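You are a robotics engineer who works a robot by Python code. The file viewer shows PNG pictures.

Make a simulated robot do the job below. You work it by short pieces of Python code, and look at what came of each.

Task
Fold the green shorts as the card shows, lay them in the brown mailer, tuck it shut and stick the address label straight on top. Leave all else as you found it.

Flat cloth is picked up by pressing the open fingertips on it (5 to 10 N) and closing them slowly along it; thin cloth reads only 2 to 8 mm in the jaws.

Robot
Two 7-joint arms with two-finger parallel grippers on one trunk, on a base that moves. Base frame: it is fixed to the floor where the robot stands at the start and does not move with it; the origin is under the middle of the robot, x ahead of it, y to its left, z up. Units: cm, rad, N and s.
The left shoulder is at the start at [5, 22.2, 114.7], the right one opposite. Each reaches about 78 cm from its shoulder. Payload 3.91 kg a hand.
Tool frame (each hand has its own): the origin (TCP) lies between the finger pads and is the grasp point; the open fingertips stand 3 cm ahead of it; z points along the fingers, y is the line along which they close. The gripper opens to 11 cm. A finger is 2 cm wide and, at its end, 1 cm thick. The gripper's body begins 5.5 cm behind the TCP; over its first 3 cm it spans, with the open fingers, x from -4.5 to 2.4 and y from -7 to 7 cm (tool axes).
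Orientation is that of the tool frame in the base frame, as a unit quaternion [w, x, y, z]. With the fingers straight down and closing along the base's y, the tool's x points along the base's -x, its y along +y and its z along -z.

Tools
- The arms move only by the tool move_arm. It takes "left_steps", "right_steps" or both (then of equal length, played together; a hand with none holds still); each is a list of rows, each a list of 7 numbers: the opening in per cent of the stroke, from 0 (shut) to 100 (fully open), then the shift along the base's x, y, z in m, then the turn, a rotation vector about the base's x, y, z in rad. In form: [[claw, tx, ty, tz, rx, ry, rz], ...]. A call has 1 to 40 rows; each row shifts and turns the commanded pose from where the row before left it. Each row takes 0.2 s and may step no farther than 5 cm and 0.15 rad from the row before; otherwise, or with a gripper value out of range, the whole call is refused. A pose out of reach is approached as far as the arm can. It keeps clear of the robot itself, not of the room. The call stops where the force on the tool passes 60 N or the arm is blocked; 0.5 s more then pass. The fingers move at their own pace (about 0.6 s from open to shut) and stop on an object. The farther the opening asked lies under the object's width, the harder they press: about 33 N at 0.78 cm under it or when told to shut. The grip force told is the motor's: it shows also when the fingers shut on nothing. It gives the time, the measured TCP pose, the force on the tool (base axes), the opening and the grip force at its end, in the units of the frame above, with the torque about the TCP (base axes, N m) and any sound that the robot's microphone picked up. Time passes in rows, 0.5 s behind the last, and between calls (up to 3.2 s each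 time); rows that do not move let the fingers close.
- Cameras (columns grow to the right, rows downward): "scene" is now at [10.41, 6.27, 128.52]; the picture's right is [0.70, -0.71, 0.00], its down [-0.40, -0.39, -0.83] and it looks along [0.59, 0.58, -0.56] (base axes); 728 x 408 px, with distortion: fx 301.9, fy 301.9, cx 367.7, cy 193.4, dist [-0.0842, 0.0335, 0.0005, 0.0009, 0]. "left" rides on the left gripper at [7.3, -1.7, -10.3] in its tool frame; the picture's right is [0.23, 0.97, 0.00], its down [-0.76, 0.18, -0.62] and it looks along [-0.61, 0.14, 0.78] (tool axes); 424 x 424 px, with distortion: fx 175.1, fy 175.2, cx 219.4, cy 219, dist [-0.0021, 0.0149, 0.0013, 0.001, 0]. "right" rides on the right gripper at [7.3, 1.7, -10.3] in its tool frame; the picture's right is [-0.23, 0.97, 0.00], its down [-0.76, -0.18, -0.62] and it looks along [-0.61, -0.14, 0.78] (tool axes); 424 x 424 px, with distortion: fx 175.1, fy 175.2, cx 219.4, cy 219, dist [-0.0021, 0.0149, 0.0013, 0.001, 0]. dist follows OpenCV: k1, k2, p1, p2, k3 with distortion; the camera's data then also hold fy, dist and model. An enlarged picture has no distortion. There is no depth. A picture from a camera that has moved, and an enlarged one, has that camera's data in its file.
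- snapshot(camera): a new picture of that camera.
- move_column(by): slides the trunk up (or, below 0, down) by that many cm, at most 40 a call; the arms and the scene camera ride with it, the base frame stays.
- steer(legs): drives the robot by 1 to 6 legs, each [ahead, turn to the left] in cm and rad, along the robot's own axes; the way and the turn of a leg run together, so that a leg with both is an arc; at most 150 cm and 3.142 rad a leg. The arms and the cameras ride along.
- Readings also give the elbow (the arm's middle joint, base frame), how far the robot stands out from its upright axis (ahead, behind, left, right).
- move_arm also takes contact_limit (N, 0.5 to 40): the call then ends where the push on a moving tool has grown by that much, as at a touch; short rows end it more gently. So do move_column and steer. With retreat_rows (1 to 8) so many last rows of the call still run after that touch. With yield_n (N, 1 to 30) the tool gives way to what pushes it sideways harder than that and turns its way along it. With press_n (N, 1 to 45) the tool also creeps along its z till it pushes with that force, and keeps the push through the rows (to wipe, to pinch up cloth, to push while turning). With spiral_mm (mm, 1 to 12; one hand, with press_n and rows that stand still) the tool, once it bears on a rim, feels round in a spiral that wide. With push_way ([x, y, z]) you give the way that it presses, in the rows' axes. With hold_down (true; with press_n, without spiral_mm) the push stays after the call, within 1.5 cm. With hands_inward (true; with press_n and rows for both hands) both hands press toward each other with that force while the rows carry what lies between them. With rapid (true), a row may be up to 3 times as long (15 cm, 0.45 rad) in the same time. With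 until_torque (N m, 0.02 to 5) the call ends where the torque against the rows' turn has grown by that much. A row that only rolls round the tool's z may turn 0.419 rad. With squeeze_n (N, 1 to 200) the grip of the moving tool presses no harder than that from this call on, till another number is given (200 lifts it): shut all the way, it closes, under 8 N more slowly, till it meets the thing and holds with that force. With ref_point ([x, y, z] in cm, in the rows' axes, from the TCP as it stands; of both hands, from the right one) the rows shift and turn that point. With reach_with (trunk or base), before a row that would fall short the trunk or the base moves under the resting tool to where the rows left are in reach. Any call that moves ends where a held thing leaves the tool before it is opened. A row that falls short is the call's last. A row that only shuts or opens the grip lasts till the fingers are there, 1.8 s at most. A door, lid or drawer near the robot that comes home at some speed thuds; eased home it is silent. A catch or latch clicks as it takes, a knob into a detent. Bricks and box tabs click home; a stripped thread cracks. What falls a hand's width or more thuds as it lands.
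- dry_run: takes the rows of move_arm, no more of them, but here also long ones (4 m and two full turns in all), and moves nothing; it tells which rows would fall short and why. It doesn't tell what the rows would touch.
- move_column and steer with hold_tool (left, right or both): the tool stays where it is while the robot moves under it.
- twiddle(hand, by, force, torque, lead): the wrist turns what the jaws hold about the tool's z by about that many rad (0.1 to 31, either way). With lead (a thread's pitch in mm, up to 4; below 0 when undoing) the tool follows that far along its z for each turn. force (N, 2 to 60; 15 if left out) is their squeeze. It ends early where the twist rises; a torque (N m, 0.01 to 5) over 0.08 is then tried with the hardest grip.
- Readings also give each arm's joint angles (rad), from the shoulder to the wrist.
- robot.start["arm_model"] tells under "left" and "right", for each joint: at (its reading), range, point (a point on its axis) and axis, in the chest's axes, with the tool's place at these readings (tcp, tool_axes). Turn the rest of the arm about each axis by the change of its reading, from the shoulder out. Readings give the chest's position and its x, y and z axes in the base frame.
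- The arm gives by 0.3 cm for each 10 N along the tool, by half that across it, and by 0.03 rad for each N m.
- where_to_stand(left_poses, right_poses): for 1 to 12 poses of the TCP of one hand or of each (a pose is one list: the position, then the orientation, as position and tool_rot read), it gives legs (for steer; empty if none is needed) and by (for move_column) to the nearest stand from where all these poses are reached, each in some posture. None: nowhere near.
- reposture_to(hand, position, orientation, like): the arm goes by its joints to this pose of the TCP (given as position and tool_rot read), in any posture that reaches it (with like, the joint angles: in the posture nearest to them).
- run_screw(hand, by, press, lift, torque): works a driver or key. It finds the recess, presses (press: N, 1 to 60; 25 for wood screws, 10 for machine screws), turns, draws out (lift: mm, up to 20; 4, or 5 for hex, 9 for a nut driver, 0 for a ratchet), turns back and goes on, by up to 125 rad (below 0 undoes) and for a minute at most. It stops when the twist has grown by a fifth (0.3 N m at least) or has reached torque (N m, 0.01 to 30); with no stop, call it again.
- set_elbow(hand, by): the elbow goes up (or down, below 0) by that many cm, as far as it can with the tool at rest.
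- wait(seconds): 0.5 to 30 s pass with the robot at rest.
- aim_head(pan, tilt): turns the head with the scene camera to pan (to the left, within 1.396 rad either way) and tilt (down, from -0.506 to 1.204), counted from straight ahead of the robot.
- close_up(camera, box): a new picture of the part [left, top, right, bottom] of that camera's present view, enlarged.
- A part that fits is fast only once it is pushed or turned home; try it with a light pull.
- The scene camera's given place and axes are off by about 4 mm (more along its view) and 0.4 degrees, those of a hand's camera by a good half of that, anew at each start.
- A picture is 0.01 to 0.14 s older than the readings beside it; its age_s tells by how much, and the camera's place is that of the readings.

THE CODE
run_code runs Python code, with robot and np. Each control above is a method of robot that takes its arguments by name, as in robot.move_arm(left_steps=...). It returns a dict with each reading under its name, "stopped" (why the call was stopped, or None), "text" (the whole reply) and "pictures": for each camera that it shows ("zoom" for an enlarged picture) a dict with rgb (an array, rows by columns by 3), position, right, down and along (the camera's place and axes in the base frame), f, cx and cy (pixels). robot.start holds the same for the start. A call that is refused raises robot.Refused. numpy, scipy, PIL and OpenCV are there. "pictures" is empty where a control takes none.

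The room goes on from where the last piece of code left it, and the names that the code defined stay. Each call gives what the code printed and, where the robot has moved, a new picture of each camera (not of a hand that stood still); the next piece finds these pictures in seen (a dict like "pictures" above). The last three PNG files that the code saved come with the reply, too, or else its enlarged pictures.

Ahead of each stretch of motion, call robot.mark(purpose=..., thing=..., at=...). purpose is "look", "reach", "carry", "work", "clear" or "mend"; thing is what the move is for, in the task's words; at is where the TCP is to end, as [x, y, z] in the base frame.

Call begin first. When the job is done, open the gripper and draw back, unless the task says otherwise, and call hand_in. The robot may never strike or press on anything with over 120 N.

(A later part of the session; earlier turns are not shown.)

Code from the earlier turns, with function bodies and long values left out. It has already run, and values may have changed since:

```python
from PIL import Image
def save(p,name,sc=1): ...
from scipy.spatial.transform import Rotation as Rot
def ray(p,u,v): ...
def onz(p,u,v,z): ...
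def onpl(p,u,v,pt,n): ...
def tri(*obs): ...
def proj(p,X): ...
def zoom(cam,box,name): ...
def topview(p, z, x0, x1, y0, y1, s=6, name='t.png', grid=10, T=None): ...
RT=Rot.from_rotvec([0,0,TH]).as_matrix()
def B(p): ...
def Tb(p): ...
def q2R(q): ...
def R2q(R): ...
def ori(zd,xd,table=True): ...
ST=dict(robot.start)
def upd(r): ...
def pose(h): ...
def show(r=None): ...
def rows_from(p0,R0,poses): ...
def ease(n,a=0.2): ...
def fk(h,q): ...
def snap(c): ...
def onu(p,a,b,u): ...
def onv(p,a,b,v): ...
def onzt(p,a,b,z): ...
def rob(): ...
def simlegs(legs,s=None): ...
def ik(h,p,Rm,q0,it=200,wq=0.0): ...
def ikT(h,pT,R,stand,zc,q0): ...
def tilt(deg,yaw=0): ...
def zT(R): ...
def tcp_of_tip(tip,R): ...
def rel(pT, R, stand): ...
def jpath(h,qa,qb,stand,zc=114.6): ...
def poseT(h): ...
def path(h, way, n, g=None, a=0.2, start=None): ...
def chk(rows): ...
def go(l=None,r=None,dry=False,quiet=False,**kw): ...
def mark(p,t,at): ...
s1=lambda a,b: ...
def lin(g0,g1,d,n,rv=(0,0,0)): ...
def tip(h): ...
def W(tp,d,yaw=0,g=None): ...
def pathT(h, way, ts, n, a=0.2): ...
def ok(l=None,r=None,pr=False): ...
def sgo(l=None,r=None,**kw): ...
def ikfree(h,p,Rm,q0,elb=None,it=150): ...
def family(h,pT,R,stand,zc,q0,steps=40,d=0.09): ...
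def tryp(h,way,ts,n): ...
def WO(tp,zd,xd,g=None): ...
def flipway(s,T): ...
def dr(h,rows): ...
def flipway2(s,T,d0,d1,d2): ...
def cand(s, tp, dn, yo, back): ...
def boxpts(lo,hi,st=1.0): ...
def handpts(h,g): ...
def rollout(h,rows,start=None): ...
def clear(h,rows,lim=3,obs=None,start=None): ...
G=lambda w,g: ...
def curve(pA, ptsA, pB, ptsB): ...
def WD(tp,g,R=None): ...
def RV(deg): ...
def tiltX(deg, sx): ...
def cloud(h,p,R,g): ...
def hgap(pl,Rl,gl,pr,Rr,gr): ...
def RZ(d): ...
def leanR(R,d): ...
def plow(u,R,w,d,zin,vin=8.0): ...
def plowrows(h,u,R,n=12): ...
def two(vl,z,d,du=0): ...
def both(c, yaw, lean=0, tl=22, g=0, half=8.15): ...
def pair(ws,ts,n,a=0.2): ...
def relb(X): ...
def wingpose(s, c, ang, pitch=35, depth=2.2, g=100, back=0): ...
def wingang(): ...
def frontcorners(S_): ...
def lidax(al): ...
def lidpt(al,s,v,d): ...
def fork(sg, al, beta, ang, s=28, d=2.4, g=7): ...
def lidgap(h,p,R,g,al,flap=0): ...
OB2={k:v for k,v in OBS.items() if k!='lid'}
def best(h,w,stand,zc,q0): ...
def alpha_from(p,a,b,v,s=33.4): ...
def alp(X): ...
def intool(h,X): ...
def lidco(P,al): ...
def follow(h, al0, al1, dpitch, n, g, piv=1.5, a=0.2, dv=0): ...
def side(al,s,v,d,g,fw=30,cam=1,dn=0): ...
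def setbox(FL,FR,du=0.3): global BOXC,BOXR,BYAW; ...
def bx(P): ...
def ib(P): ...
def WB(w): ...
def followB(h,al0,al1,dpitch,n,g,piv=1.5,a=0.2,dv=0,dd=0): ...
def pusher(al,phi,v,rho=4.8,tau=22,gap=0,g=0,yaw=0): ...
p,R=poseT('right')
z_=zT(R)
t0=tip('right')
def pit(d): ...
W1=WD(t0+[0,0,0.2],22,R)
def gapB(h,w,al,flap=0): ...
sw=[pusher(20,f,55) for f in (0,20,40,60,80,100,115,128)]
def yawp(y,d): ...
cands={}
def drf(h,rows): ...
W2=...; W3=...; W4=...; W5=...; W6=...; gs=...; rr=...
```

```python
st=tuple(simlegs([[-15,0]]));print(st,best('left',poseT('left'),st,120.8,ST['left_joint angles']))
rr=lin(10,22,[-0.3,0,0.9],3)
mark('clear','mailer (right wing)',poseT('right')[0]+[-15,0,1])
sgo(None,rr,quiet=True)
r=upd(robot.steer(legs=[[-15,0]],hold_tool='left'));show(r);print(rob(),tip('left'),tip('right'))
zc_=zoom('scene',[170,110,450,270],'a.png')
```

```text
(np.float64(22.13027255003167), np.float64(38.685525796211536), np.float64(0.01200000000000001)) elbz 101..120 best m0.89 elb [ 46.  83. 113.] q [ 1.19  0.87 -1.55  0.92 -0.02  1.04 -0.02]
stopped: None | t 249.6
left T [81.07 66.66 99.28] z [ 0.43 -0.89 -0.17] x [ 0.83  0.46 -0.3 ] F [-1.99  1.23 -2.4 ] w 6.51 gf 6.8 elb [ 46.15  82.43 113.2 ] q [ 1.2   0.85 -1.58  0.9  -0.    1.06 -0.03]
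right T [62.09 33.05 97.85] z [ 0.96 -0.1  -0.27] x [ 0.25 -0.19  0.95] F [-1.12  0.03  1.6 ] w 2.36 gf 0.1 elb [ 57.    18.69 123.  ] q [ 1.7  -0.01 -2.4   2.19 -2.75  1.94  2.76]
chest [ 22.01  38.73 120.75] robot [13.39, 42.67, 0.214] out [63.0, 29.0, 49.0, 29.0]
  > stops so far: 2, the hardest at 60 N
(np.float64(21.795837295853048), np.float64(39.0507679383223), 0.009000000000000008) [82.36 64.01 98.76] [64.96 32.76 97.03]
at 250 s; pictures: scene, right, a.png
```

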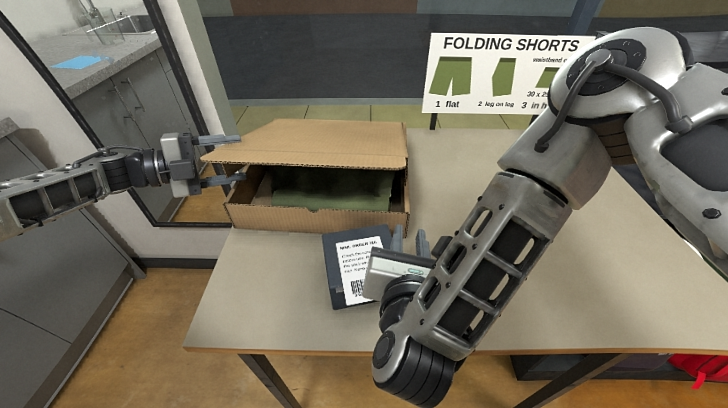

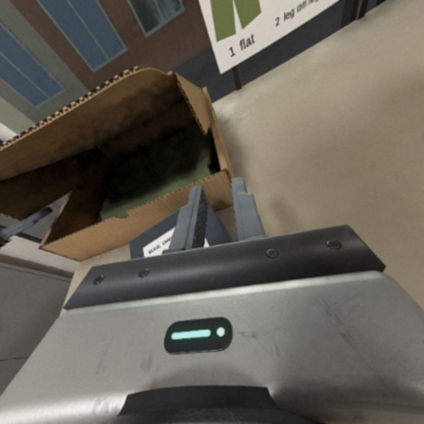

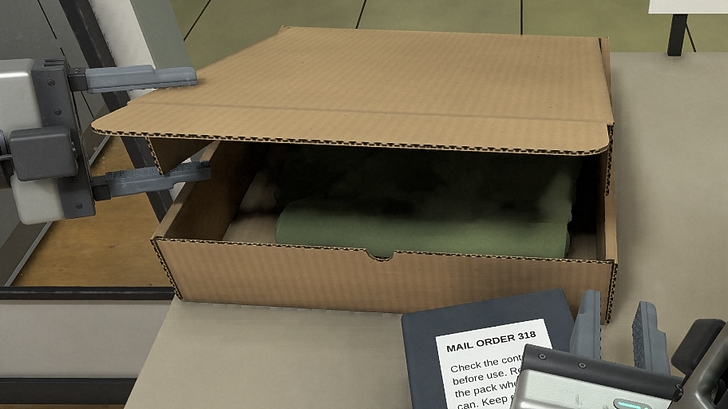

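```python
FL=onzt(zc_,151,238,92);FR=onzt(zc_,617,261,92);print(FL,FR);setbox(FL,FR,du=0.25);print(np.degrees(BYAW),BOXC)
zb_=zoom('right',[130,50,270,190],'b.png')
def onvB(p,a,v):
    o,dd=ray(p,*a);o=ib(Tb(o));dd=BOXR.inv().apply(Tb(dd));return o+dd*(v-o[1])/dd[1]
X=onvB(zc_,(128,102),66.4);print('L corner',X,alp(X))
print('left tip',np.round(lidco(ib(tip('left')),20),1))
ALP=19.7
for vv,yw in((55,0),(53,10),(52,20)):
    W1=WD([65,35,101],10,tilt(62,-5));W2=WD([66,42,109],0,tilt(38,yw*.5));W3=pusher(ALP,0,vv,gap=2.2,yaw=yw)
    rr=pathT('right',[W1,W2,W3]+[pusher(ALP,f,vv,yaw=yw) for f in (0,40,80,110,128)],[.2,.45,.65,.7,.78,.86,.93,1],32,a=.06)
    gs=[gapB('right',w,ALP) for w in rollout('right',rr)[:20]]
    print(vv,yw,chk(rr),drf('right',rr),{k:min(min(g[k]) for g in gs) for k in gs[0]})
```

```text
[75.57 67.96 92.  ] [73.5  31.49 92.  ]
-3.255090277702122 [74.79 49.73  0.  ]
L corner [ 76.3   66.4  103.07] (19.3, 33.2)
left tip [27.6 63.8  3. ]
55 0 (np.float64(3.62), np.float64(0.056)) t: row 29, 30, 31 (row 29: joint 2 at its end (1 is at the shoulder); short by 0.4 cm and 0.0 rad; no clear posture reaches the last pose from here; it does with th {'finger': 2.1, 'body': 9.3, 'cam': 13.4, 'wrist': 15.8}
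53 10 (np.float64(3.22), np.float64(0.059)) OK {'finger': 2.1, 'body': 9.1, 'cam': 13.4, 'wrist': 15.5}
52 20 (np.float64(3.03), np.float64(0.064)) OK {'finger': 2.1, 'body': 8.8, 'cam': 13.4, 'wrist': 15.1}
at 250 s; pictures: scene, b.png
```

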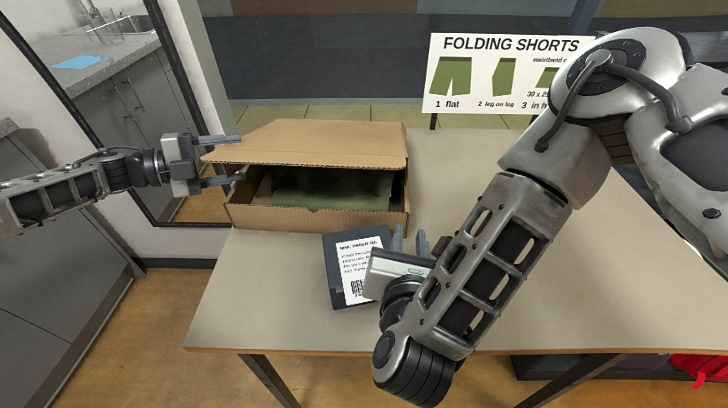

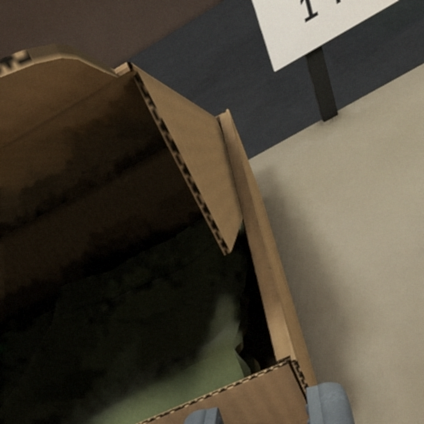

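```python
vv,yw=53,10;ALP=19.5
W1=WD([65,35,101],10,tilt(62,-5));W2=WD([66,42,109],0,tilt(38,yw*.5));W3=pusher(ALP,0,vv,gap=1.8,yaw=yw,tau=26)
rr=pathT('right',[W1,W2,W3],[.3,.68,1],14,a=.15)
mark('reach','mailer (front flap)',W3[0]);sgo(None,rr,quiet=True)
fs=[0,20,40,60,80,100,113,124]
sw=[pusher(ALP,f,vv,yaw=yw,tau=26) for f in fs]
rr=pathT('right',sw,[.13,.26,.39,.52,.65,.79,.9,1],18,a=.1);print(chk(rr),clear('right',rr,3,OB2))
mark('work','mailer (fold the front flap down)',sw[-1][0])
sgo(None,rr);print(tip('left'),tip('right'))
zc_=zoom('scene',[170,110,450,270],'a.png');za=zoom('left',[60,120,320,300],'b.png')
```

```text
(np.float64(0.94), np.float64(0.001)) {}
stopped: None | t 256.8
left T [81.28 66.61 99.5 ] z [ 0.43 -0.89 -0.16] x [ 0.84  0.46 -0.29] F [ 4.61 -0.45 -2.6 ] w 6.6 gf 5.0 elb [ 46.13  82.33 113.1 ] q [ 1.2   0.85 -1.57  0.89  0.    1.06 -0.04]
right T [ 75.5   53.48 100.9 ] z [ 0.43  0.05 -0.9 ] x [0.89 0.11 0.43] F [-7.57 -0.06  2.  ] w 0.0 gf 25.5 elb [ 55.22  26.82 123.4 ] q [ 1.68 -0.28 -1.88  0.96 -1.71  1.18  1.21]
chest [ 22.04  38.74 120.76] robot [13.4, 42.68, 0.214] out [63.0, 29.0, 49.0, 29.0]
  > right joints allow a turn about the tool's z of: [1.745, -4.189]
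  > stops so far: 2, the hardest at 60 N
[82.59 63.95 99.01] [76.79 53.63 98.2 ]
at 257 s; pictures: scene, right, a.png, b.png
```

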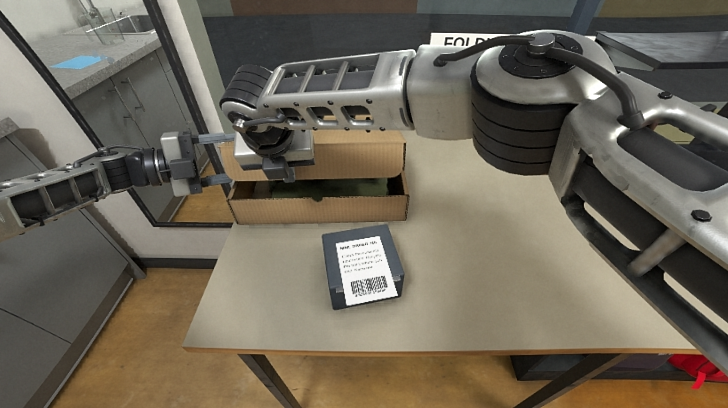

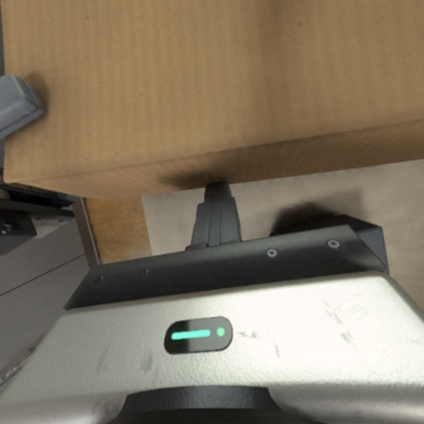

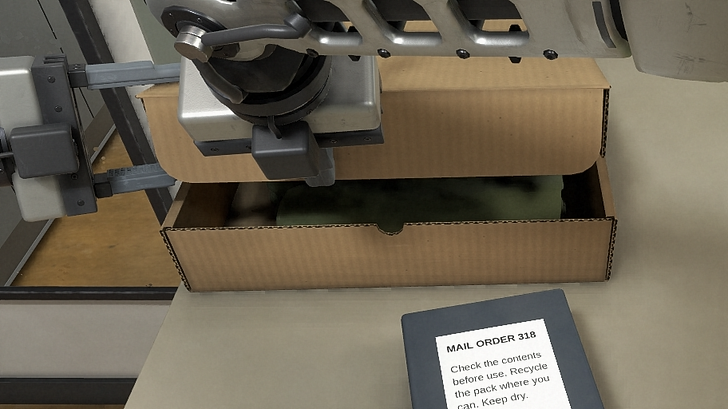

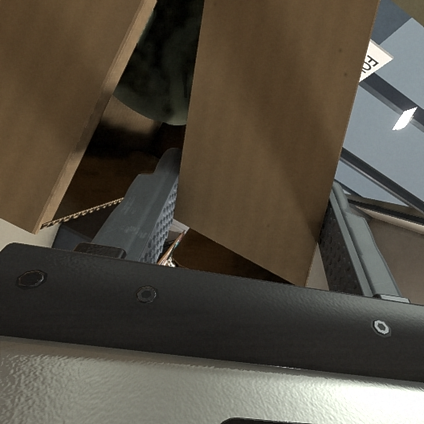

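```python
import inspect
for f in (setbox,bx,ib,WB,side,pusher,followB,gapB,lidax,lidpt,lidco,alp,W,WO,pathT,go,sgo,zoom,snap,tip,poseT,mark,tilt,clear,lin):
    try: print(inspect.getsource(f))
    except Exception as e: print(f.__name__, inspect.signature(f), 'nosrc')
print(BOXC,BYAW)
ps=snap('scene'); pl=snap('left'); pr=snap('right')
z1=zoom('scene',[170,110,450,270],'z1')
```

```text
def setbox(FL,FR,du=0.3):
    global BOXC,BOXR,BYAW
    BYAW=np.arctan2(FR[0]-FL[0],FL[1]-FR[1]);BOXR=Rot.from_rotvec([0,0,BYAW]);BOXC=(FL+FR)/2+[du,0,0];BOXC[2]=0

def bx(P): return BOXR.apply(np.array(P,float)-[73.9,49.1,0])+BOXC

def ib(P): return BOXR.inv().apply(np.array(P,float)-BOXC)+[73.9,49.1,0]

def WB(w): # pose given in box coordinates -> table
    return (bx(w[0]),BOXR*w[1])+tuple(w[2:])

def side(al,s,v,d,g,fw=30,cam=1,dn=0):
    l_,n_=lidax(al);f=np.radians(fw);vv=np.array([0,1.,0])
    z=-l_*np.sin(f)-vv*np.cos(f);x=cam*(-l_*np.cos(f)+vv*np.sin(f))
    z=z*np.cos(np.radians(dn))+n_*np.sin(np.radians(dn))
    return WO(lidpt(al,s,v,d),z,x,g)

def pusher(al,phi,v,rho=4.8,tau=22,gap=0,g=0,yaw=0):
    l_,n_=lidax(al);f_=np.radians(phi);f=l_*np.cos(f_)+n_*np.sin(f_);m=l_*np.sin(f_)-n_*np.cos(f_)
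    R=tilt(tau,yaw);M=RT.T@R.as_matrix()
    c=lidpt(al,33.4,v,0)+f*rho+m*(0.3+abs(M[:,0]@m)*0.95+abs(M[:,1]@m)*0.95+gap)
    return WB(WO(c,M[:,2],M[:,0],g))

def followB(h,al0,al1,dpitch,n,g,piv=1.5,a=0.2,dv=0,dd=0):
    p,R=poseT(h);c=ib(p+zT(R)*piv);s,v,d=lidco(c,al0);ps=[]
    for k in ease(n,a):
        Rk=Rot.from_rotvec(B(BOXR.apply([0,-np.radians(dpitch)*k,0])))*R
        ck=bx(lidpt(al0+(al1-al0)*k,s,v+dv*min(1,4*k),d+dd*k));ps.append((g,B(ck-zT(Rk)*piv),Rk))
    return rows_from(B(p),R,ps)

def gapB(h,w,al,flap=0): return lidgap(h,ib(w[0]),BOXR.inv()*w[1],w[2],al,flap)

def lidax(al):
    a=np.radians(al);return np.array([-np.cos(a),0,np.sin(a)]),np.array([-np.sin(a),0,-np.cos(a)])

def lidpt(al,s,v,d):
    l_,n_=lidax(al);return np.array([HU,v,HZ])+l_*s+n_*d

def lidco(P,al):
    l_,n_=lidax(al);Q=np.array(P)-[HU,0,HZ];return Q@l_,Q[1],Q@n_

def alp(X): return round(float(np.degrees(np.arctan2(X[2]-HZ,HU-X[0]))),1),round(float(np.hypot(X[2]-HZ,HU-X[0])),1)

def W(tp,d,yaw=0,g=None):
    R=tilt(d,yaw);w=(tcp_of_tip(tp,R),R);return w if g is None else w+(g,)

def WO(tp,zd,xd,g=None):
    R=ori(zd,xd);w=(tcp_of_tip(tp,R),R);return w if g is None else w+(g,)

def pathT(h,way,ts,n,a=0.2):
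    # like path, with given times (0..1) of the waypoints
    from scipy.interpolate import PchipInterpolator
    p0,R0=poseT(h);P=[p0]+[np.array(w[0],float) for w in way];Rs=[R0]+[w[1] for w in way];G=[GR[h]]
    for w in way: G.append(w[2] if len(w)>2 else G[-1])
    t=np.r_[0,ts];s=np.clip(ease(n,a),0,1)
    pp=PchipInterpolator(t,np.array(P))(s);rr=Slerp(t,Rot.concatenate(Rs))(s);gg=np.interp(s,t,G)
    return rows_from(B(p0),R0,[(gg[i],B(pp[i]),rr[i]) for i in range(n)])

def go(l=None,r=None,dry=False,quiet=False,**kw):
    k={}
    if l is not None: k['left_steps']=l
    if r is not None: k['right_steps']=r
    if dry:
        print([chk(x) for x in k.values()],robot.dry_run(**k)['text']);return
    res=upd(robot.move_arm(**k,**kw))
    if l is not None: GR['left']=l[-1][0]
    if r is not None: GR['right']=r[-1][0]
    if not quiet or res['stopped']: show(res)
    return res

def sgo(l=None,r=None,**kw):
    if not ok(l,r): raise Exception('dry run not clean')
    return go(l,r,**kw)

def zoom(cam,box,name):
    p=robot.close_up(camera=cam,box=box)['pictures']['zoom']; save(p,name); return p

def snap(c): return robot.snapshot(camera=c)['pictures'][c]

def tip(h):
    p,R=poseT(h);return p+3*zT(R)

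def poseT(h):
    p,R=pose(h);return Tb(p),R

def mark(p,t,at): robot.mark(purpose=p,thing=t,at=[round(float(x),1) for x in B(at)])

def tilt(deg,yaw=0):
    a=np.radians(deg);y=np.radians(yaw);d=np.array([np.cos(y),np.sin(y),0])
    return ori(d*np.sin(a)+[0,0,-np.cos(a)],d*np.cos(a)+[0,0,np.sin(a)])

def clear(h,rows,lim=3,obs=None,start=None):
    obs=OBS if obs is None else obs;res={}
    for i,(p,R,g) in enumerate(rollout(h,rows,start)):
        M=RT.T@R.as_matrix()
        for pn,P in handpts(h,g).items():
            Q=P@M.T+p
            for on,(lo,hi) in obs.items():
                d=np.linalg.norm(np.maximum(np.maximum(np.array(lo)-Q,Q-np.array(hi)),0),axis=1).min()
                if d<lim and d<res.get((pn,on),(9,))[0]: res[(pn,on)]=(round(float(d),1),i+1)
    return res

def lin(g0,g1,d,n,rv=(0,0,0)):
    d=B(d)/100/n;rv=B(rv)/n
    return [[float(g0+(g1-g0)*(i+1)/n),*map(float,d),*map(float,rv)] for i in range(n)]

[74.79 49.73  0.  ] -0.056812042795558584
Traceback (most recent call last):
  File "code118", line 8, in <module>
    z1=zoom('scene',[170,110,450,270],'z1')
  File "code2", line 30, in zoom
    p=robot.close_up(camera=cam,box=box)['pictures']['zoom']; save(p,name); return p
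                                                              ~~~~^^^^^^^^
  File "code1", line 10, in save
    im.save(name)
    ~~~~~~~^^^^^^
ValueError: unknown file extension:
at 257 s; pictures: 522_zoom.png
```

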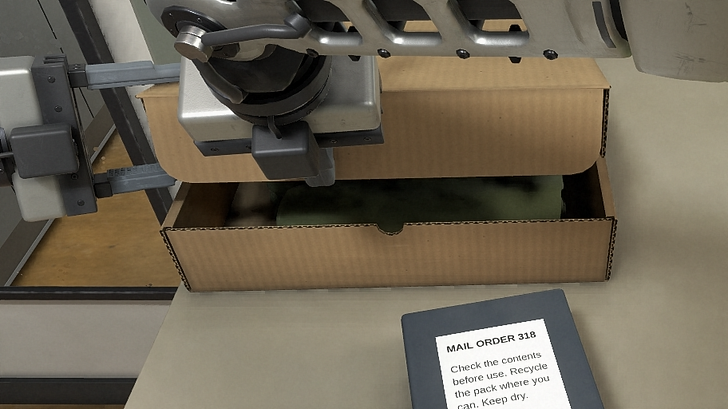

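```python
ps=snap('scene'); pl=snap('left'); pr=snap('right')
save(ps,'s.png'); save(pl,'l.png'); save(pr,'r.png')
print(tip('left'),tip('right'))
```

```text
[82.59 63.95 99.01] [76.79 53.63 98.2 ]
at 257 s; pictures: s.png, l.png, r.png
```

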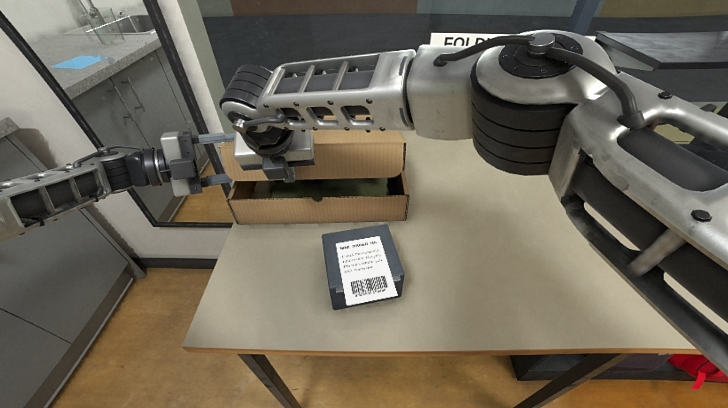

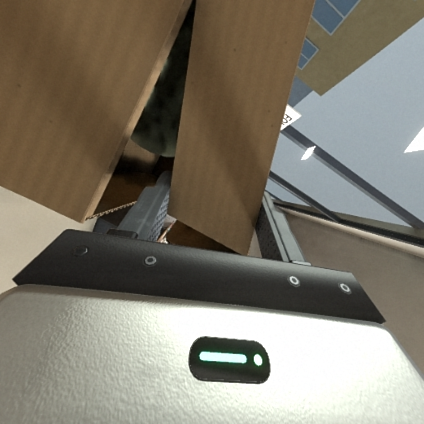

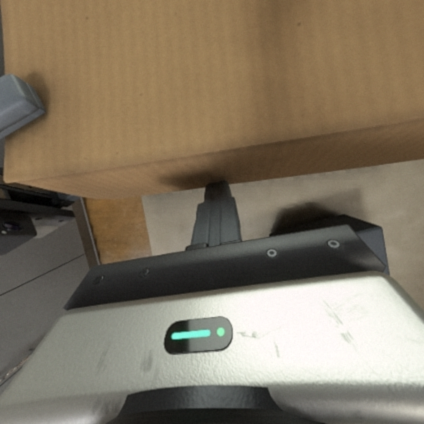

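```python
z1=zoom('scene',[170,110,450,270],'z1.png')
zr=zoom('right',[0,80,280,280],'zr.png')
zl=zoom('left',[60,80,320,300],'zl.png')
print(onzt(z1,161,229,92),onzt(z1,615,218,92),onzt(z1,189,291,85),onzt(z1,608,280,85))
print(tri((z1,137,97),(pr,5,182)), Tb(tri((z1,137,97),(pr,5,182))[0]))
print(Tb(pr['position']),Tb(pl['position']),Tb(ps['position']))
```

```text
[76.62 67.53 92.  ] [78.31 31.22 92.  ] [76.21 67.25 85.  ] [77.88 31.22 85.  ]
(array([ 63.62,  81.12, 103.15]), [0.07, 0.07]) [ 78.8   66.47 103.15]
[ 77.87  52.07 113.33] [82.43 79.1  97.42] [ 34.42  38.88 133.23]
at 257 s; pictures: z1.png, zr.png, zl.png
```

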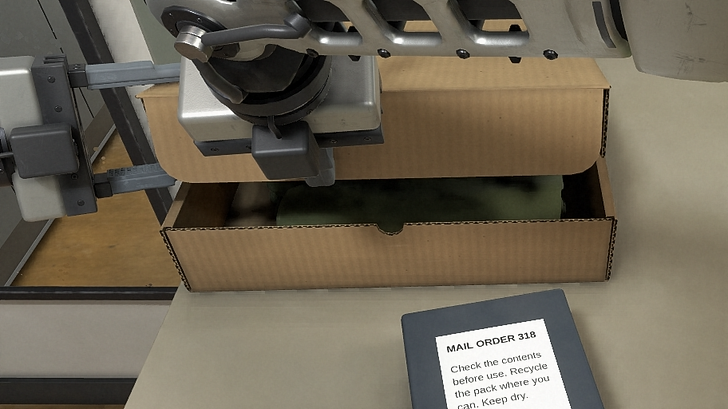

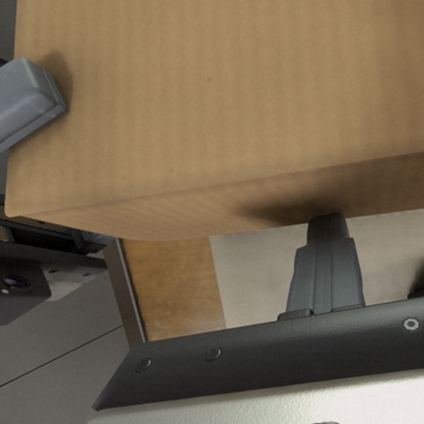

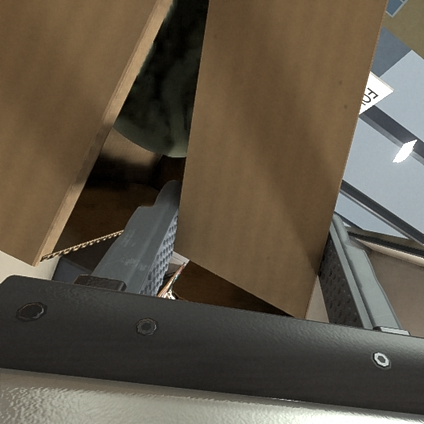

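```python
setbox(onzt(z1,161,229,92),onzt(z1,615,218,92),du=0.25)
print(BOXC,np.degrees(BYAW))
print('lid corner',ib([78.8,66.47,103.15]),alp(ib([78.8,66.47,103.15])))
for nm,px in dict(top=(305,318),low=(180,255),low2=(207,5),top2=(383,5),wallfr=(40,262)).items():
    X=onvB(zl,px,66.4); print(nm,X,np.round(lidco(X,19.3),2))
print('tipR box',ib(tip('right')),np.round(lidco(ib(tip('right')),19.3),2))
print('tipL box',ib(tip('left')),np.round(lidco(ib(tip('left')),19.3),2))
# flap edge: line from right cam, matched to scene
for pxr in [(140,240),(250,232),(400,212)]:
    best_=None
    for xs in np.arange(170,600,4.):
        ys=np.interp(xs,[185,390,580],[183,179,175])
        X,e=tri((zr,*pxr),(z1,xs,ys))
        if best_ is None or e[0]<best_[0]: best_=(e[0],xs,ib(Tb(X)))
    print(best_,np.round(lidco(best_[2],19.3),2))
z2=zoom('scene',[205,130,255,205],'z2.png')
z3=zoom('scene',[380,125,430,200],'z3.png')
z4=zoom('left',[130,170,270,270],'z4.png')
```

```text
[77.71 49.38  0.  ] 2.663715144125884
lid corner [ 75.78  66.12 103.15] (19.2, 33.7)
top [ 76.58  66.4  103.02] [32.88 66.4  -0.05]
low [76.35 66.4  96.68] [31.   66.4   6.01]
low2 [84.92 66.4  93.25] [21.78 66.4   6.41]
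top2 [88.49 66.4  98.63] [20.19 66.4   0.15]
wallfr [73.2  66.4  91.89] [32.4  66.4  11.57]
tipR box [73.18 53.39 98.2 ] [34.5  53.39  5.62]
tipL box [79.45 63.43 99.01] [28.86 63.43  2.78]
(0.42, np.float64(170.0), array([73.97, 65.56, 96.8 ])) [33.29 65.56  6.68]
(0.05, np.float64(258.0), array([73.61, 58.55, 96.75])) [33.62 58.55  6.85]
(0.06, np.float64(378.0), array([73.59, 49.4 , 96.73])) [33.63 49.4   6.87]
at 257 s; pictures: z2.png, z3.png, z4.png
```

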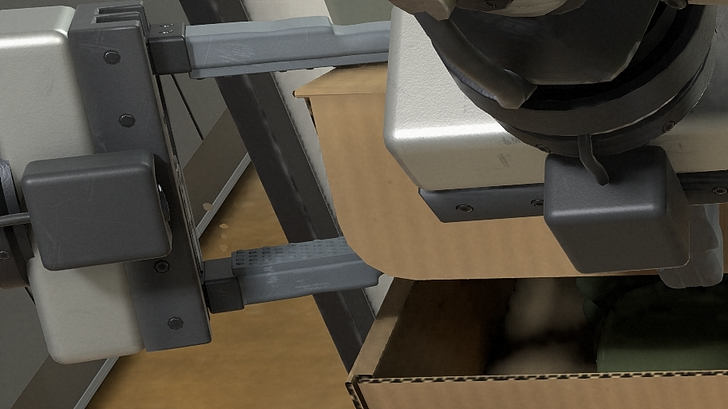

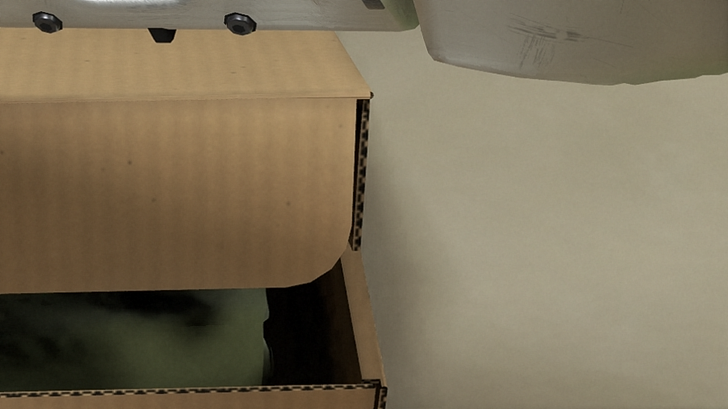

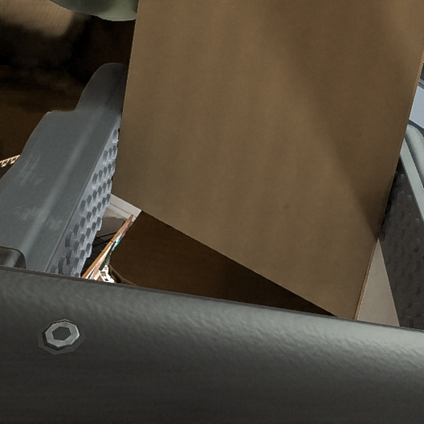

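```python
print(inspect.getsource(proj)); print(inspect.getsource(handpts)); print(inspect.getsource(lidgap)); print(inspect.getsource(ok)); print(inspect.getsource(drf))
X,e=tri((z1,161,229),(zl,40,262));print('FL tri',Tb(X),e,ib(Tb(X)))
z5=zoom('scene',[255,155,335,215],'z5.png')
from PIL import ImageDraw
im=Image.fromarray(z5['rgb']);d=ImageDraw.Draw(im)
p,R=poseT('right');M=RT.T@R.as_matrix()
for sx in(-1,1):
  for sy in(-1,1):
    for zz in (3,0):
      q=proj(z5,B(p+M@[sx,sy,zz]));d.ellipse([q[0]-2,q[1]-2,q[0]+2,q[1]+2],fill='red' if sx<0 else 'yellow')
for v in np.arange(44,62,2.):
    q=proj(z5,B(bx([73.9,v,92.1])));d.ellipse([q[0]-2,q[1]-2,q[0]+2,q[1]+2],fill='cyan')
im.save('z5.png')
```

```text
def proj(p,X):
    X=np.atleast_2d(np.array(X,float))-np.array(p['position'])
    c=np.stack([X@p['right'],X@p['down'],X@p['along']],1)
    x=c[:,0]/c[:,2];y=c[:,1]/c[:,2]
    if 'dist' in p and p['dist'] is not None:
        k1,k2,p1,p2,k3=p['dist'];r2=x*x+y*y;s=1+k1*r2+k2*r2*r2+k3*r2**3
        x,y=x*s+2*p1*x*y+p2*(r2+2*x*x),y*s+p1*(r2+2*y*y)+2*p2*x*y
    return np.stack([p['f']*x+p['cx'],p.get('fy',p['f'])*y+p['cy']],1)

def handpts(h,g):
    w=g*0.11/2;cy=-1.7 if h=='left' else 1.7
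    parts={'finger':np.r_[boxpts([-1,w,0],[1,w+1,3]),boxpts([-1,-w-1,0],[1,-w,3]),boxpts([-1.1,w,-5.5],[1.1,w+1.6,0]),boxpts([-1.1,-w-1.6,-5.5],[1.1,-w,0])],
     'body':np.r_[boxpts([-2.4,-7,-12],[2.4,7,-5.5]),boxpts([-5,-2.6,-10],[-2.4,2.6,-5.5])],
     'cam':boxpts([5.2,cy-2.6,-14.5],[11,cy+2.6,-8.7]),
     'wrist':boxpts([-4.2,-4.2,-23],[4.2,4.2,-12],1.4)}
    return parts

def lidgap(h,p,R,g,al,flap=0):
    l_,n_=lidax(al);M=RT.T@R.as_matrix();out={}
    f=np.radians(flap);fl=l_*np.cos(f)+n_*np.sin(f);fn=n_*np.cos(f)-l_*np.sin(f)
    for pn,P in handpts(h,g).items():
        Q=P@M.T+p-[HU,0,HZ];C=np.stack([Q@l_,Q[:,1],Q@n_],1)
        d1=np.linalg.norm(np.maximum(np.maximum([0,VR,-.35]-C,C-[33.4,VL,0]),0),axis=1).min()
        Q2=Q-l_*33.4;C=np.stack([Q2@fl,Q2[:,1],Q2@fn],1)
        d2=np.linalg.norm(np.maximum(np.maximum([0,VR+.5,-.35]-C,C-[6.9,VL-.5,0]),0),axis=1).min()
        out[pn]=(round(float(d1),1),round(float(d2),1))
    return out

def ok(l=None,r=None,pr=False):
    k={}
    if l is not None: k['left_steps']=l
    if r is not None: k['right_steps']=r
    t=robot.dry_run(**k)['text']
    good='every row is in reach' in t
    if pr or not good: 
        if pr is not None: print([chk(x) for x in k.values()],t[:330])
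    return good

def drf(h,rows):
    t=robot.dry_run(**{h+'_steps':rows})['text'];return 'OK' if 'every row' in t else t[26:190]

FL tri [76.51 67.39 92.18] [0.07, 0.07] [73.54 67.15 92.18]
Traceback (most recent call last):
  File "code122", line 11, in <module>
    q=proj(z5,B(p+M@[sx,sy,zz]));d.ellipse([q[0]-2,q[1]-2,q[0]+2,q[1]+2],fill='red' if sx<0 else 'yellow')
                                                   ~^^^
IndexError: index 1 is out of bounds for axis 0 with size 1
at 257 s; pictures: z5.png
```

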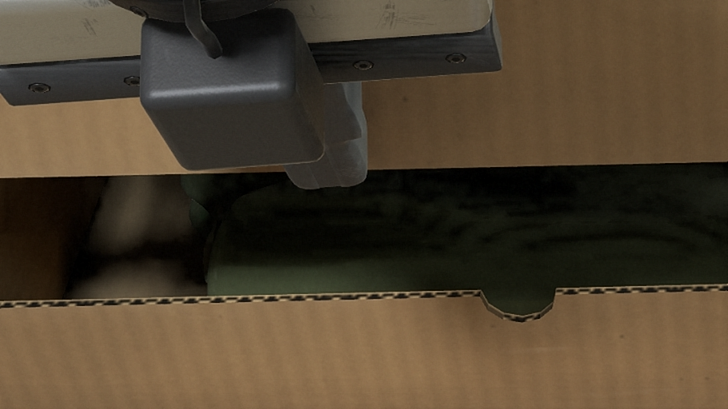

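```python
im=Image.fromarray(z5['rgb']);d=ImageDraw.Draw(im)
p,R=poseT('right');M=RT.T@R.as_matrix()
for sx in(-1,1):
  for sy in(-1,1):
    for zz in (3,0):
      q=proj(z5,B(p+M@[sx,sy,zz]))[0];d.ellipse([q[0]-2,q[1]-2,q[0]+2,q[1]+2],fill='red' if sx<0 else 'yellow')
for v in np.arange(44,62,2.):
    q=proj(z5,B(bx([73.9,v,92.1])))[0];d.ellipse([q[0]-2,q[1]-2,q[0]+2,q[1]+2],fill='cyan')
im.save('z5.png')
for px in [(100,302),(330,296),(480,293),(556,290),(700,287)]: print(ib(onzt(z5,*px,92.1)))
zr2=zoom('right',[170,150,270,270],'zr2.png')
im=Image.fromarray(zr2['rgb']);d=ImageDraw.Draw(im)
for sx in(-1,1):
  for sy in(-1,1):
    for zz in (3,0):
      q=proj(zr2,B(p+M@[sx,sy,zz]))[0];d.ellipse([q[0]-2,q[1]-2,q[0]+2,q[1]+2],fill='red' if sx<0 else 'yellow')
im.save('zr2.png')
```

```text
[73.45 61.2  92.1 ]
[73.46 54.54 92.1 ]
[73.44 50.17 92.1 ]
[73.49 47.95 92.1 ]
[73.46 43.73 92.1 ]
at 257 s; pictures: z5.png, zr2.png
```

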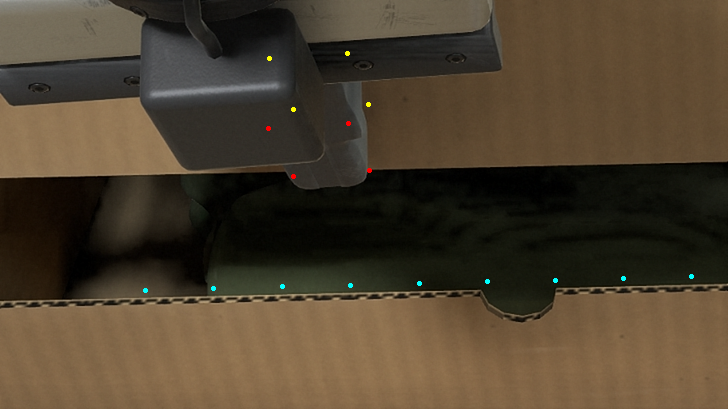

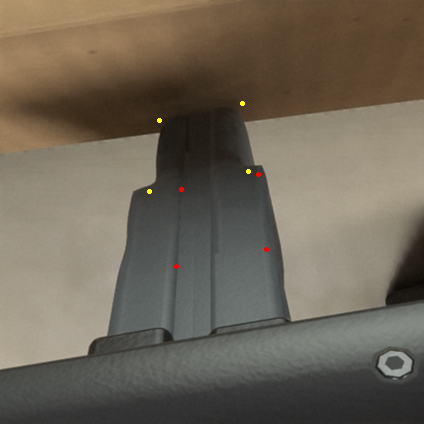

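```python
def Wb(tp,tl,yaw=0,g=0):
    R=tilt(tl,yaw);return WB((tcp_of_tip(np.array(tp,float),R),R,g))
for yaw in (0,3,6):
    w=Wb([73.6,53.4,92.9],12,yaw)
    rr_=pathT('right',[w],[1],9)
    print(yaw,drf('right',rr_),gapB('right',w,17,95))
    w2=Wb([73.8,53.4,91.8],12,yaw)
    print(drf('right',pathT('right',[w,w2],[0.8,1],11)),gapB('right',w2,17,95))
rl_=followB('left',19.2,17,-2.2,9,45)
print(drf('left',rl_),np.round(np.sum(rl_,0),3))
p,R=poseT('left');M=RT.T@R.as_matrix();print(np.round(BOXR.inv().as_matrix()@M,2))
for sg in (-1,1):
    print(np.round(lidco(ib(p+M@[0,sg*3.3,3]),19.2),2),np.round(lidco(ib(p+M@[0,sg*3.3,0]),19.2),2))
```

```text
0 t: row 8 (row 8: joint 2 at its end (1 is at the shoulder); short by 0.5 cm and 0.017 rad; no clear posture reaches the last pose from here; it does with the base 1 {'finger': (2.8, 0.0), 'body': (1.5, 1.1), 'cam': (3.3, 3.6), 'wrist': (6.4, 6.5)}
t: row 8 (row 8: joint 2 at its end (1 is at the shoulder); short by 0.5 cm and 0.035 rad; no clear posture reaches the last pose from here; it does with the base 1 {'finger': (3.0, 0.0), 'body': (1.5, 0.6), 'cam': (2.2, 2.6), 'wrist': (5.2, 5.4)}
3 t: row 8 (row 8: joint 2 at its end (1 is at the shoulder); short by 0.7 cm and 0.035 rad; no clear posture reaches the last pose from here; it does with the base 1 {'finger': (2.7, 0.0), 'body': (1.1, 0.7), 'cam': (3.3, 3.6), 'wrist': (6.3, 6.5)}
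t: row 8 (row 8: joint 2 at its end (1 is at the shoulder); short by 0.5 cm and 0.017 rad; no clear posture reaches the last pose from here; it does with the base 1 {'finger': (2.9, 0.0), 'body': (1.2, 0.3), 'cam': (2.2, 2.6), 'wrist': (5.2, 5.4)}
6 t: row 8 (row 8: joint 2 at its end (1 is at the shoulder); short by 0.5 cm and 0.017 rad; no clear posture reaches the last pose from here; it does with the base 1 {'finger': (2.6, 0.0), 'body': (0.8, 0.4), 'cam': (3.2, 3.6), 'wrist': (6.3, 6.4)}
t: row 8, 10 (row 8: joint 2 at its end (1 is at the shoulder); short by 0.5 cm and 0.017 rad; no clear posture reaches the last pose from here; it does with the ba {'finger': (2.8, 0.0), 'body': (0.8, 0.0), 'cam': (2.2, 2.6), 'wrist': (5.2, 5.3)}
OK [405.    -0.    -0.    -0.01  -0.01   0.04  -0.  ]
[[ 0.86  0.33  0.39]
 [ 0.43 -0.03 -0.9 ]
 [-0.29  0.94 -0.16]]
[28.88 63.52  6.03] [30.16 66.23  5.96]
[28.84 63.35 -0.56] [30.12 66.06 -0.64]
at 257 s; pictures: scene
```

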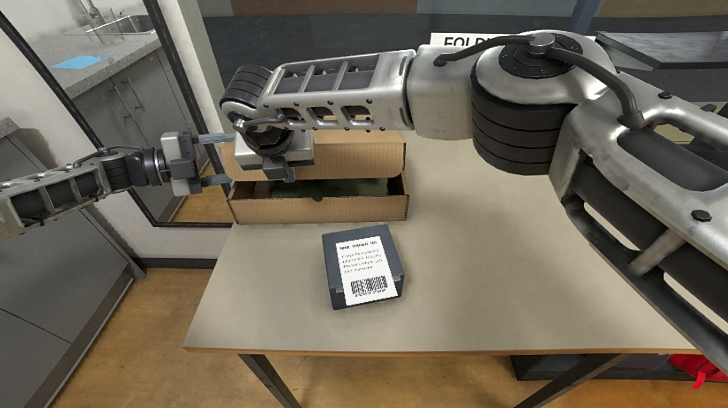

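```python
w=Wb([73.6,53.4,92.9],12,0);w2=Wb([73.8,53.4,91.8],12,0)
print(robot.dry_run(right_steps=pathT('right',[w,w2],[0.8,1],11))['text'])
for v in (52.5,52,51.7):
  for tl in (12,15):
    w=Wb([73.6,v,92.9],tl,0);w2=Wb([73.8,v,91.6],tl,0)
    print(v,tl,drf('right',pathT('right',[w,w2],[0.8,1],11))[:90])
show()
```

```text
right hand would fall short: row 8 (row 8: joint 2 at its end (1 is at the shoulder); short by 0.5 cm and 0.035 rad; no clear posture reaches the last pose from here; it does with the base 10.0 cm ahead and 0.0 to the left; it does with the tool turned by [0.436, -0.262, 0.07] rad about the base axes; with reach_with the robot looks for a place from which the rows are in reach)
52.5 12 t: row 10 (row 10: joint 2 at its end (1 is at the shoulder); short by 0.7 cm and 0.0 rad;
52.5 15 OK
52 12 t: row 10 (row 10: joint 2 at its end (1 is at the shoulder); short by 0.6 cm and 0.0 rad;
52 15 OK
51.7 12 OK
51.7 15 OK
left T [81.28 66.61 99.5 ] z [ 0.43 -0.89 -0.16] x [ 0.84  0.46 -0.29] F [ 4.61 -0.45 -2.6 ] w 6.6 gf 5.0 elb [ 46.13  82.33 113.1 ] q [ 1.2   0.85 -1.57  0.89  0.    1.06 -0.04]
right T [ 75.5   53.48 100.9 ] z [ 0.43  0.05 -0.9 ] x [0.89 0.11 0.43] F [-7.57 -0.06  2.  ] w 0.0 gf 25.5 elb [ 55.22  26.82 123.4 ] q [ 1.68 -0.28 -1.88  0.96 -1.71  1.18  1.21]
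chest [ 22.04  38.74 120.76] robot [13.4, 42.68, 0.214] out [63.0, 29.0, 49.0, 29.0]
at 257 s; pictures: scene
```

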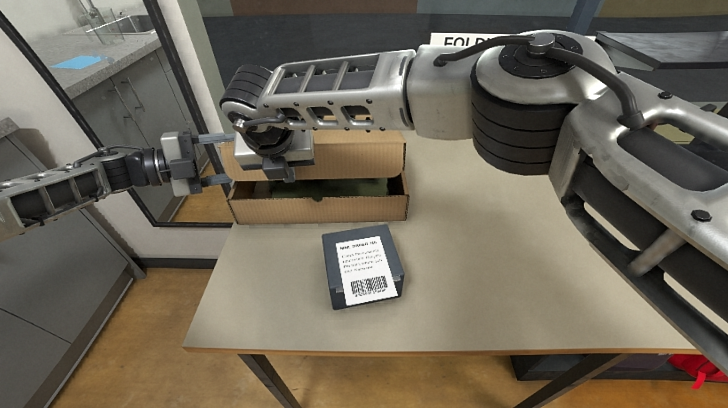

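```python
q0=np.array(ST['right_joint angles']);ql=np.array(ST['left_joint angles'])
for v,tl in ((52,15),(53.4,13)):
  w2=Wb([73.8,v,91.8],tl,0)
  for stand,zc in [((22.04,38.74,0.009),120.76),((22.04,38.74,0.009),115.76),((27,38.8,0.009),120.76),((22.04,38.74,0.09),120.76),((26,38.9,0.07),120.76)]:
    fam=family('right',w2[0],w2[1],stand,zc,q0)
    if not fam: print(v,stand,zc,'none');continue
    b=max(fam,key=lambda x:x[2]);print(v,tl,stand,zc,np.round(b[0],2),round(b[2],2),np.round(b[1]))
```

```text
52 15 (22.04, 38.74, 0.009) 120.76 [ 1.4  -0.39 -1.58  0.55 -1.92  1.31  0.94] 0.01 [ 54.  30. 116.]
52 15 (22.04, 38.74, 0.009) 115.76 [ 1.52 -0.36 -1.59  0.62 -1.81  1.38  0.97] 0.04 [ 54.  29. 114.]
52 15 (27, 38.8, 0.009) 120.76 [ 1.38 -0.23 -1.58  0.97 -1.99  1.4   1.2 ] 0.17 [ 60.  26. 115.]
52 15 (22.04, 38.74, 0.09) 120.76 [ 1.39 -0.21 -1.54  0.77 -1.97  1.36  1.06] 0.19 [ 56.  28. 116.]
52 15 (26, 38.9, 0.07) 120.76 [ 1.39 -0.15 -1.58  1.02 -1.98  1.4   1.23] 0.25 [ 61.  25. 116.]
53.4 (22.04, 38.74, 0.009) 120.76 none
53.4 13 (22.04, 38.74, 0.009) 115.76 [ 1.51 -0.51 -1.56  0.33 -1.79  1.38  0.82] -0.11 [ 52.  33. 114.]
53.4 13 (27, 38.8, 0.009) 120.76 [ 1.38 -0.31 -1.55  0.84 -1.97  1.41  1.14] 0.09 [ 59.  28. 115.]
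53.4 13 (22.04, 38.74, 0.09) 120.76 [ 1.41 -0.31 -1.57  0.59 -1.89  1.34  0.98] 0.09 [ 55.  30. 116.]
53.4 13 (26, 38.9, 0.07) 120.76 [ 1.38 -0.22 -1.55  0.89 -1.96  1.41  1.17] 0.18 [ 60.  28. 116.]
at 257 s; pictures: none, as the robot has not moved
```

```python
mark('work','mailer flap',bx([72.9,53.4,95.8]))
r=upd(robot.steer(legs=[[5,0.03]],hold_tool='both'));show(r)
print(tip('left'),tip('right'))
z1=zoom('scene',[150,120,450,290],'z1.png')
w=Wb([73.6,53.4,92.9],13,0);w2=Wb([73.8,53.4,91.4],13,0)
print(drf('right',pathT('right',[w,w2],[0.8,1],11)))
```

```text
stopped: None | t 258.6
left T [81.21 66.66 99.44] z [ 0.43 -0.89 -0.17] x [ 0.83  0.46 -0.3 ] F [ 3.2  2.6 -2.3] w 6.63 gf 5.7 elb [ 46.45  85.84 113.7 ] q [ 1.17  1.   -1.56  1.19 -0.    0.94 -0.05]
right T [ 75.54  53.44 100.97] z [ 0.44  0.06 -0.9 ] x [0.89 0.11 0.44] F [-4.32 -0.63  2.4 ] w 0.0 gf 25.9 elb [ 61.28  25.05 125.3 ] q [ 1.75 -0.17 -1.89  1.27 -1.76  1.2   1.45]
chest [ 27.02  38.85 120.76] robot [18.42, 43.73, 0.25] out [59.0, 29.0, 52.0, 29.0]
  > stops so far: 2, the hardest at 60 N
[82.51 64.01 98.94] [76.85 53.61 98.27]
OK
at 259 s; pictures: scene, z1.png
```

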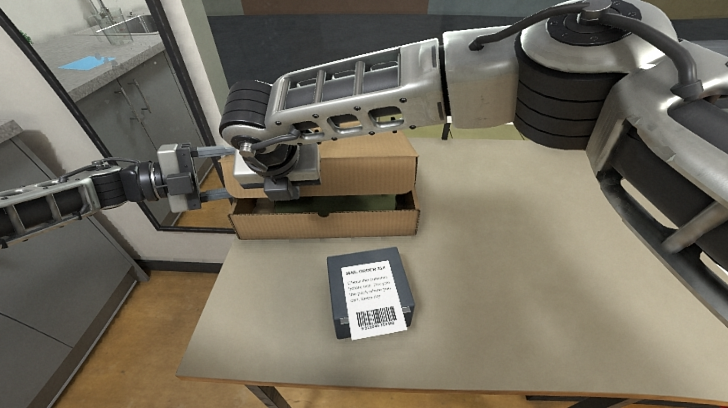

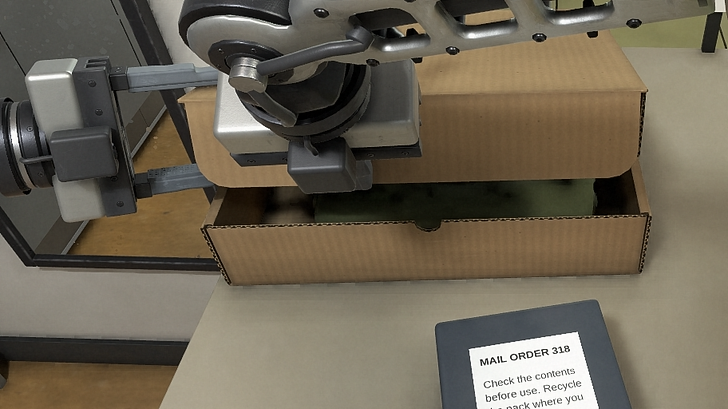

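```python
print(onzt(z1,202,227,92),onzt(z1,651,213,92),ib(onzt(z1,330,222.5,92.1)))
w=Wb([73.55,53.4,93.0],13,0)
rr_=pathT('right',[w],[1],9)
rl_=followB('left',19.2,17.2,-2.0,9,45)
r=sgo(rl_,rr_,squeeze_n=7)
print(ib(tip('right')))
z1=zoom('scene',[150,120,450,290],'z1.png')
z5=zoom('scene',[255,175,345,235],'z5.png')
zl=zoom('left',[30,80,330,320],'zl.png')
```

```text
[76.63 67.41 92.  ] [79.7  31.03 92.  ] [74.01 56.89 92.1 ]
stopped: None | t 261.2
left T [80.95 66.6  98.45] z [ 0.43 -0.89 -0.17] x [ 0.83  0.46 -0.31] F [-0.2   1.47 -0.9 ] w 6.7 gf 7.9 elb [ 46.5   85.63 113.2 ] q [ 1.14  0.99 -1.56  1.17  0.    0.95 -0.07]
right T [76.27 53.71 96.03] z [ 0.22  0.01 -0.97] x [0.97 0.04 0.22] F [-2.61 -0.78  4.4 ] w 0.0 gf 25.9 elb [ 60.79  27.6  120.7 ] q [ 1.59 -0.26 -1.86  0.95 -1.6   1.26  1.24]
chest [ 26.96  38.84 120.76] robot [18.44, 43.74, 0.25] out [59.0, 29.0, 52.0, 29.0]
  > left joints allow a turn about the tool's z of: [3.316, -3.316]
  > right joints allow a turn about the tool's z of: [1.745, -4.189]
  > stops so far: 2, the hardest at 60 N
[73.33 53.49 93.11]
at 261 s; pictures: scene, right, left, z1.png, z5.png, zl.png
```

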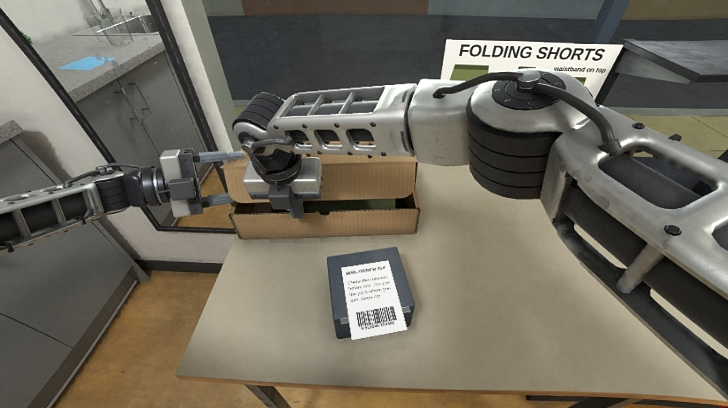

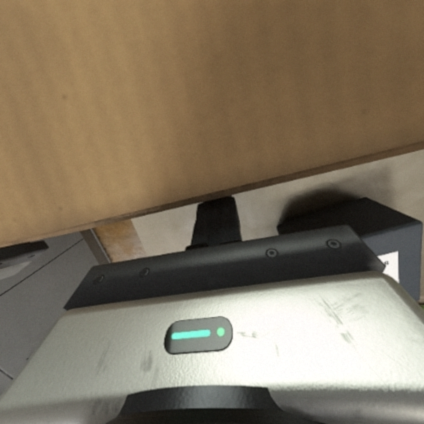

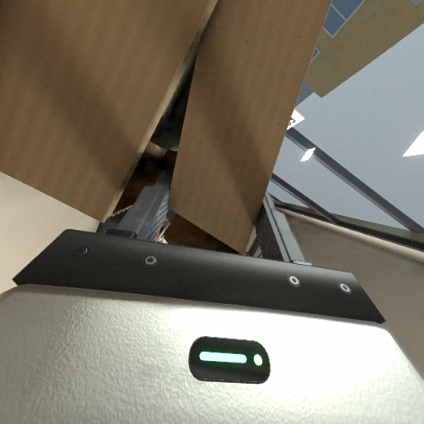

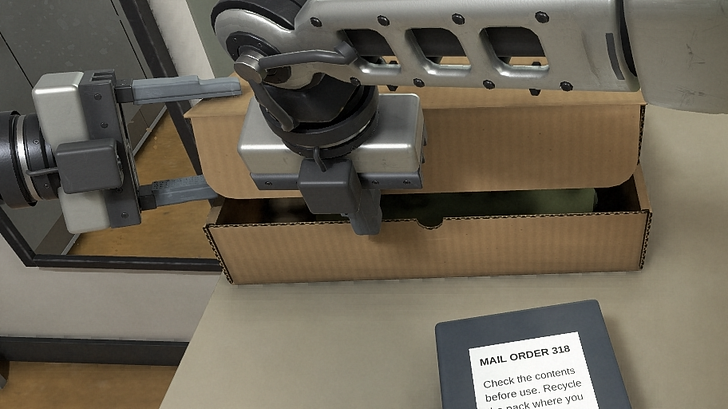

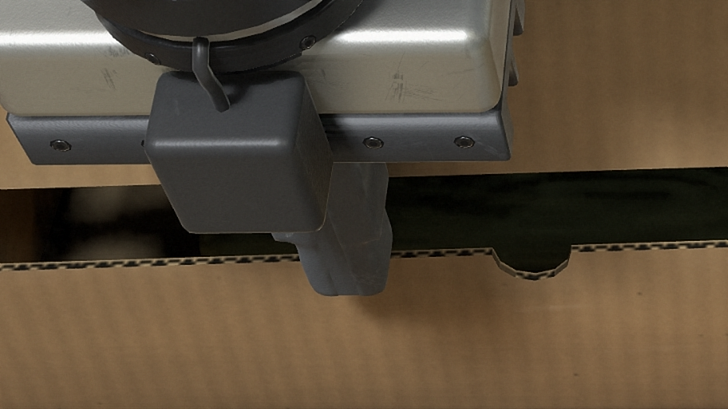

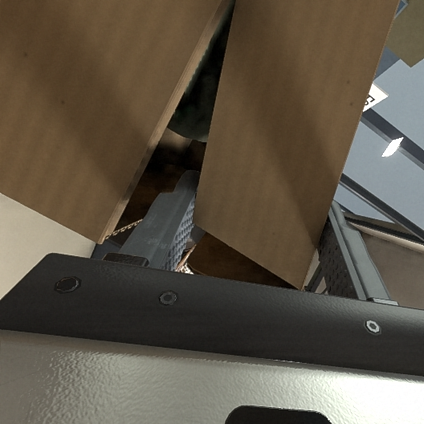

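```python
print('disp',onzt(z1,436,323,91.7),onzt(z1,598,300,91.7))
FL=onzt(z1,204,226,92);FR=onzt(z1,652,210,92);print(FL,FR)
setbox(FL,FR,du=0.25);print(BOXC,np.degrees(BYAW))
for px in [(100,265),(280,258),(420,254),(492,251),(572,248),(700,244)]: print(ib(onzt(z5,*px,92.1)))
print('tip',ib(tip('right')))
p,R=poseT('right');M=RT.T@R.as_matrix()
print('rear edge model',ib(p+M@[-1,0,3]),'seen',ib(onzt(z5,350,294,(p+M@[-1,0,3])[2])))
X,e=tri((z1,185,114),(zl,300,291));print('lid corner',ib(Tb(X)),e,alp(ib(Tb(X))))
X,e=tri((z1,204,226),(zl,101,243));print('FL',ib(Tb(X)),e)
for nm,px in dict(top=(300,291),low=(195,226),low2=(236,3),top2=(392,3),wallfr=(101,243)).items():
    X=onvB(zl,px,66.4 if nm!='wallfr' else 67.1); print(nm,X,alp(X))
zl2=zoom('left',[80,170,200,270],'zl2.png')
```

```text
disp [68.37 47.28 91.7 ] [70.88 35.63 91.7 ]
[76.75 67.31 92.  ] [80.06 30.91 92.  ]
[78.66 49.11  0.  ] 5.199001396680561
[73.42 61.1  92.1 ]
[73.44 56.15 92.1 ]
[73.4  52.28 92.1 ]
[73.42 50.29 92.1 ]
[73.43 48.06 92.1 ]
[73.4  44.49 92.1 ]
tip [72.61 53.86 93.11]
rear edge model [71.64 53.91 92.88] seen [71.26 53.84 92.88]
lid corner [ 75.82  66.36 101.81] [0.08, 0.08] (17.0, 33.2)
FL [73.45 67.3  92.19] [0.02, 0.02]
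top [ 75.87  66.4  101.86] (17.1, 33.2)
low [76.09 66.4  95.33] (5.9, 31.7)
low2 [84.99 66.4  92.38] (0.7, 22.6)
top2 [88.57 66.4  97.65] (16.3, 19.8)
wallfr [73.31 67.1  92.11] (0.0, 34.3)
at 261 s; pictures: zl2.png
```

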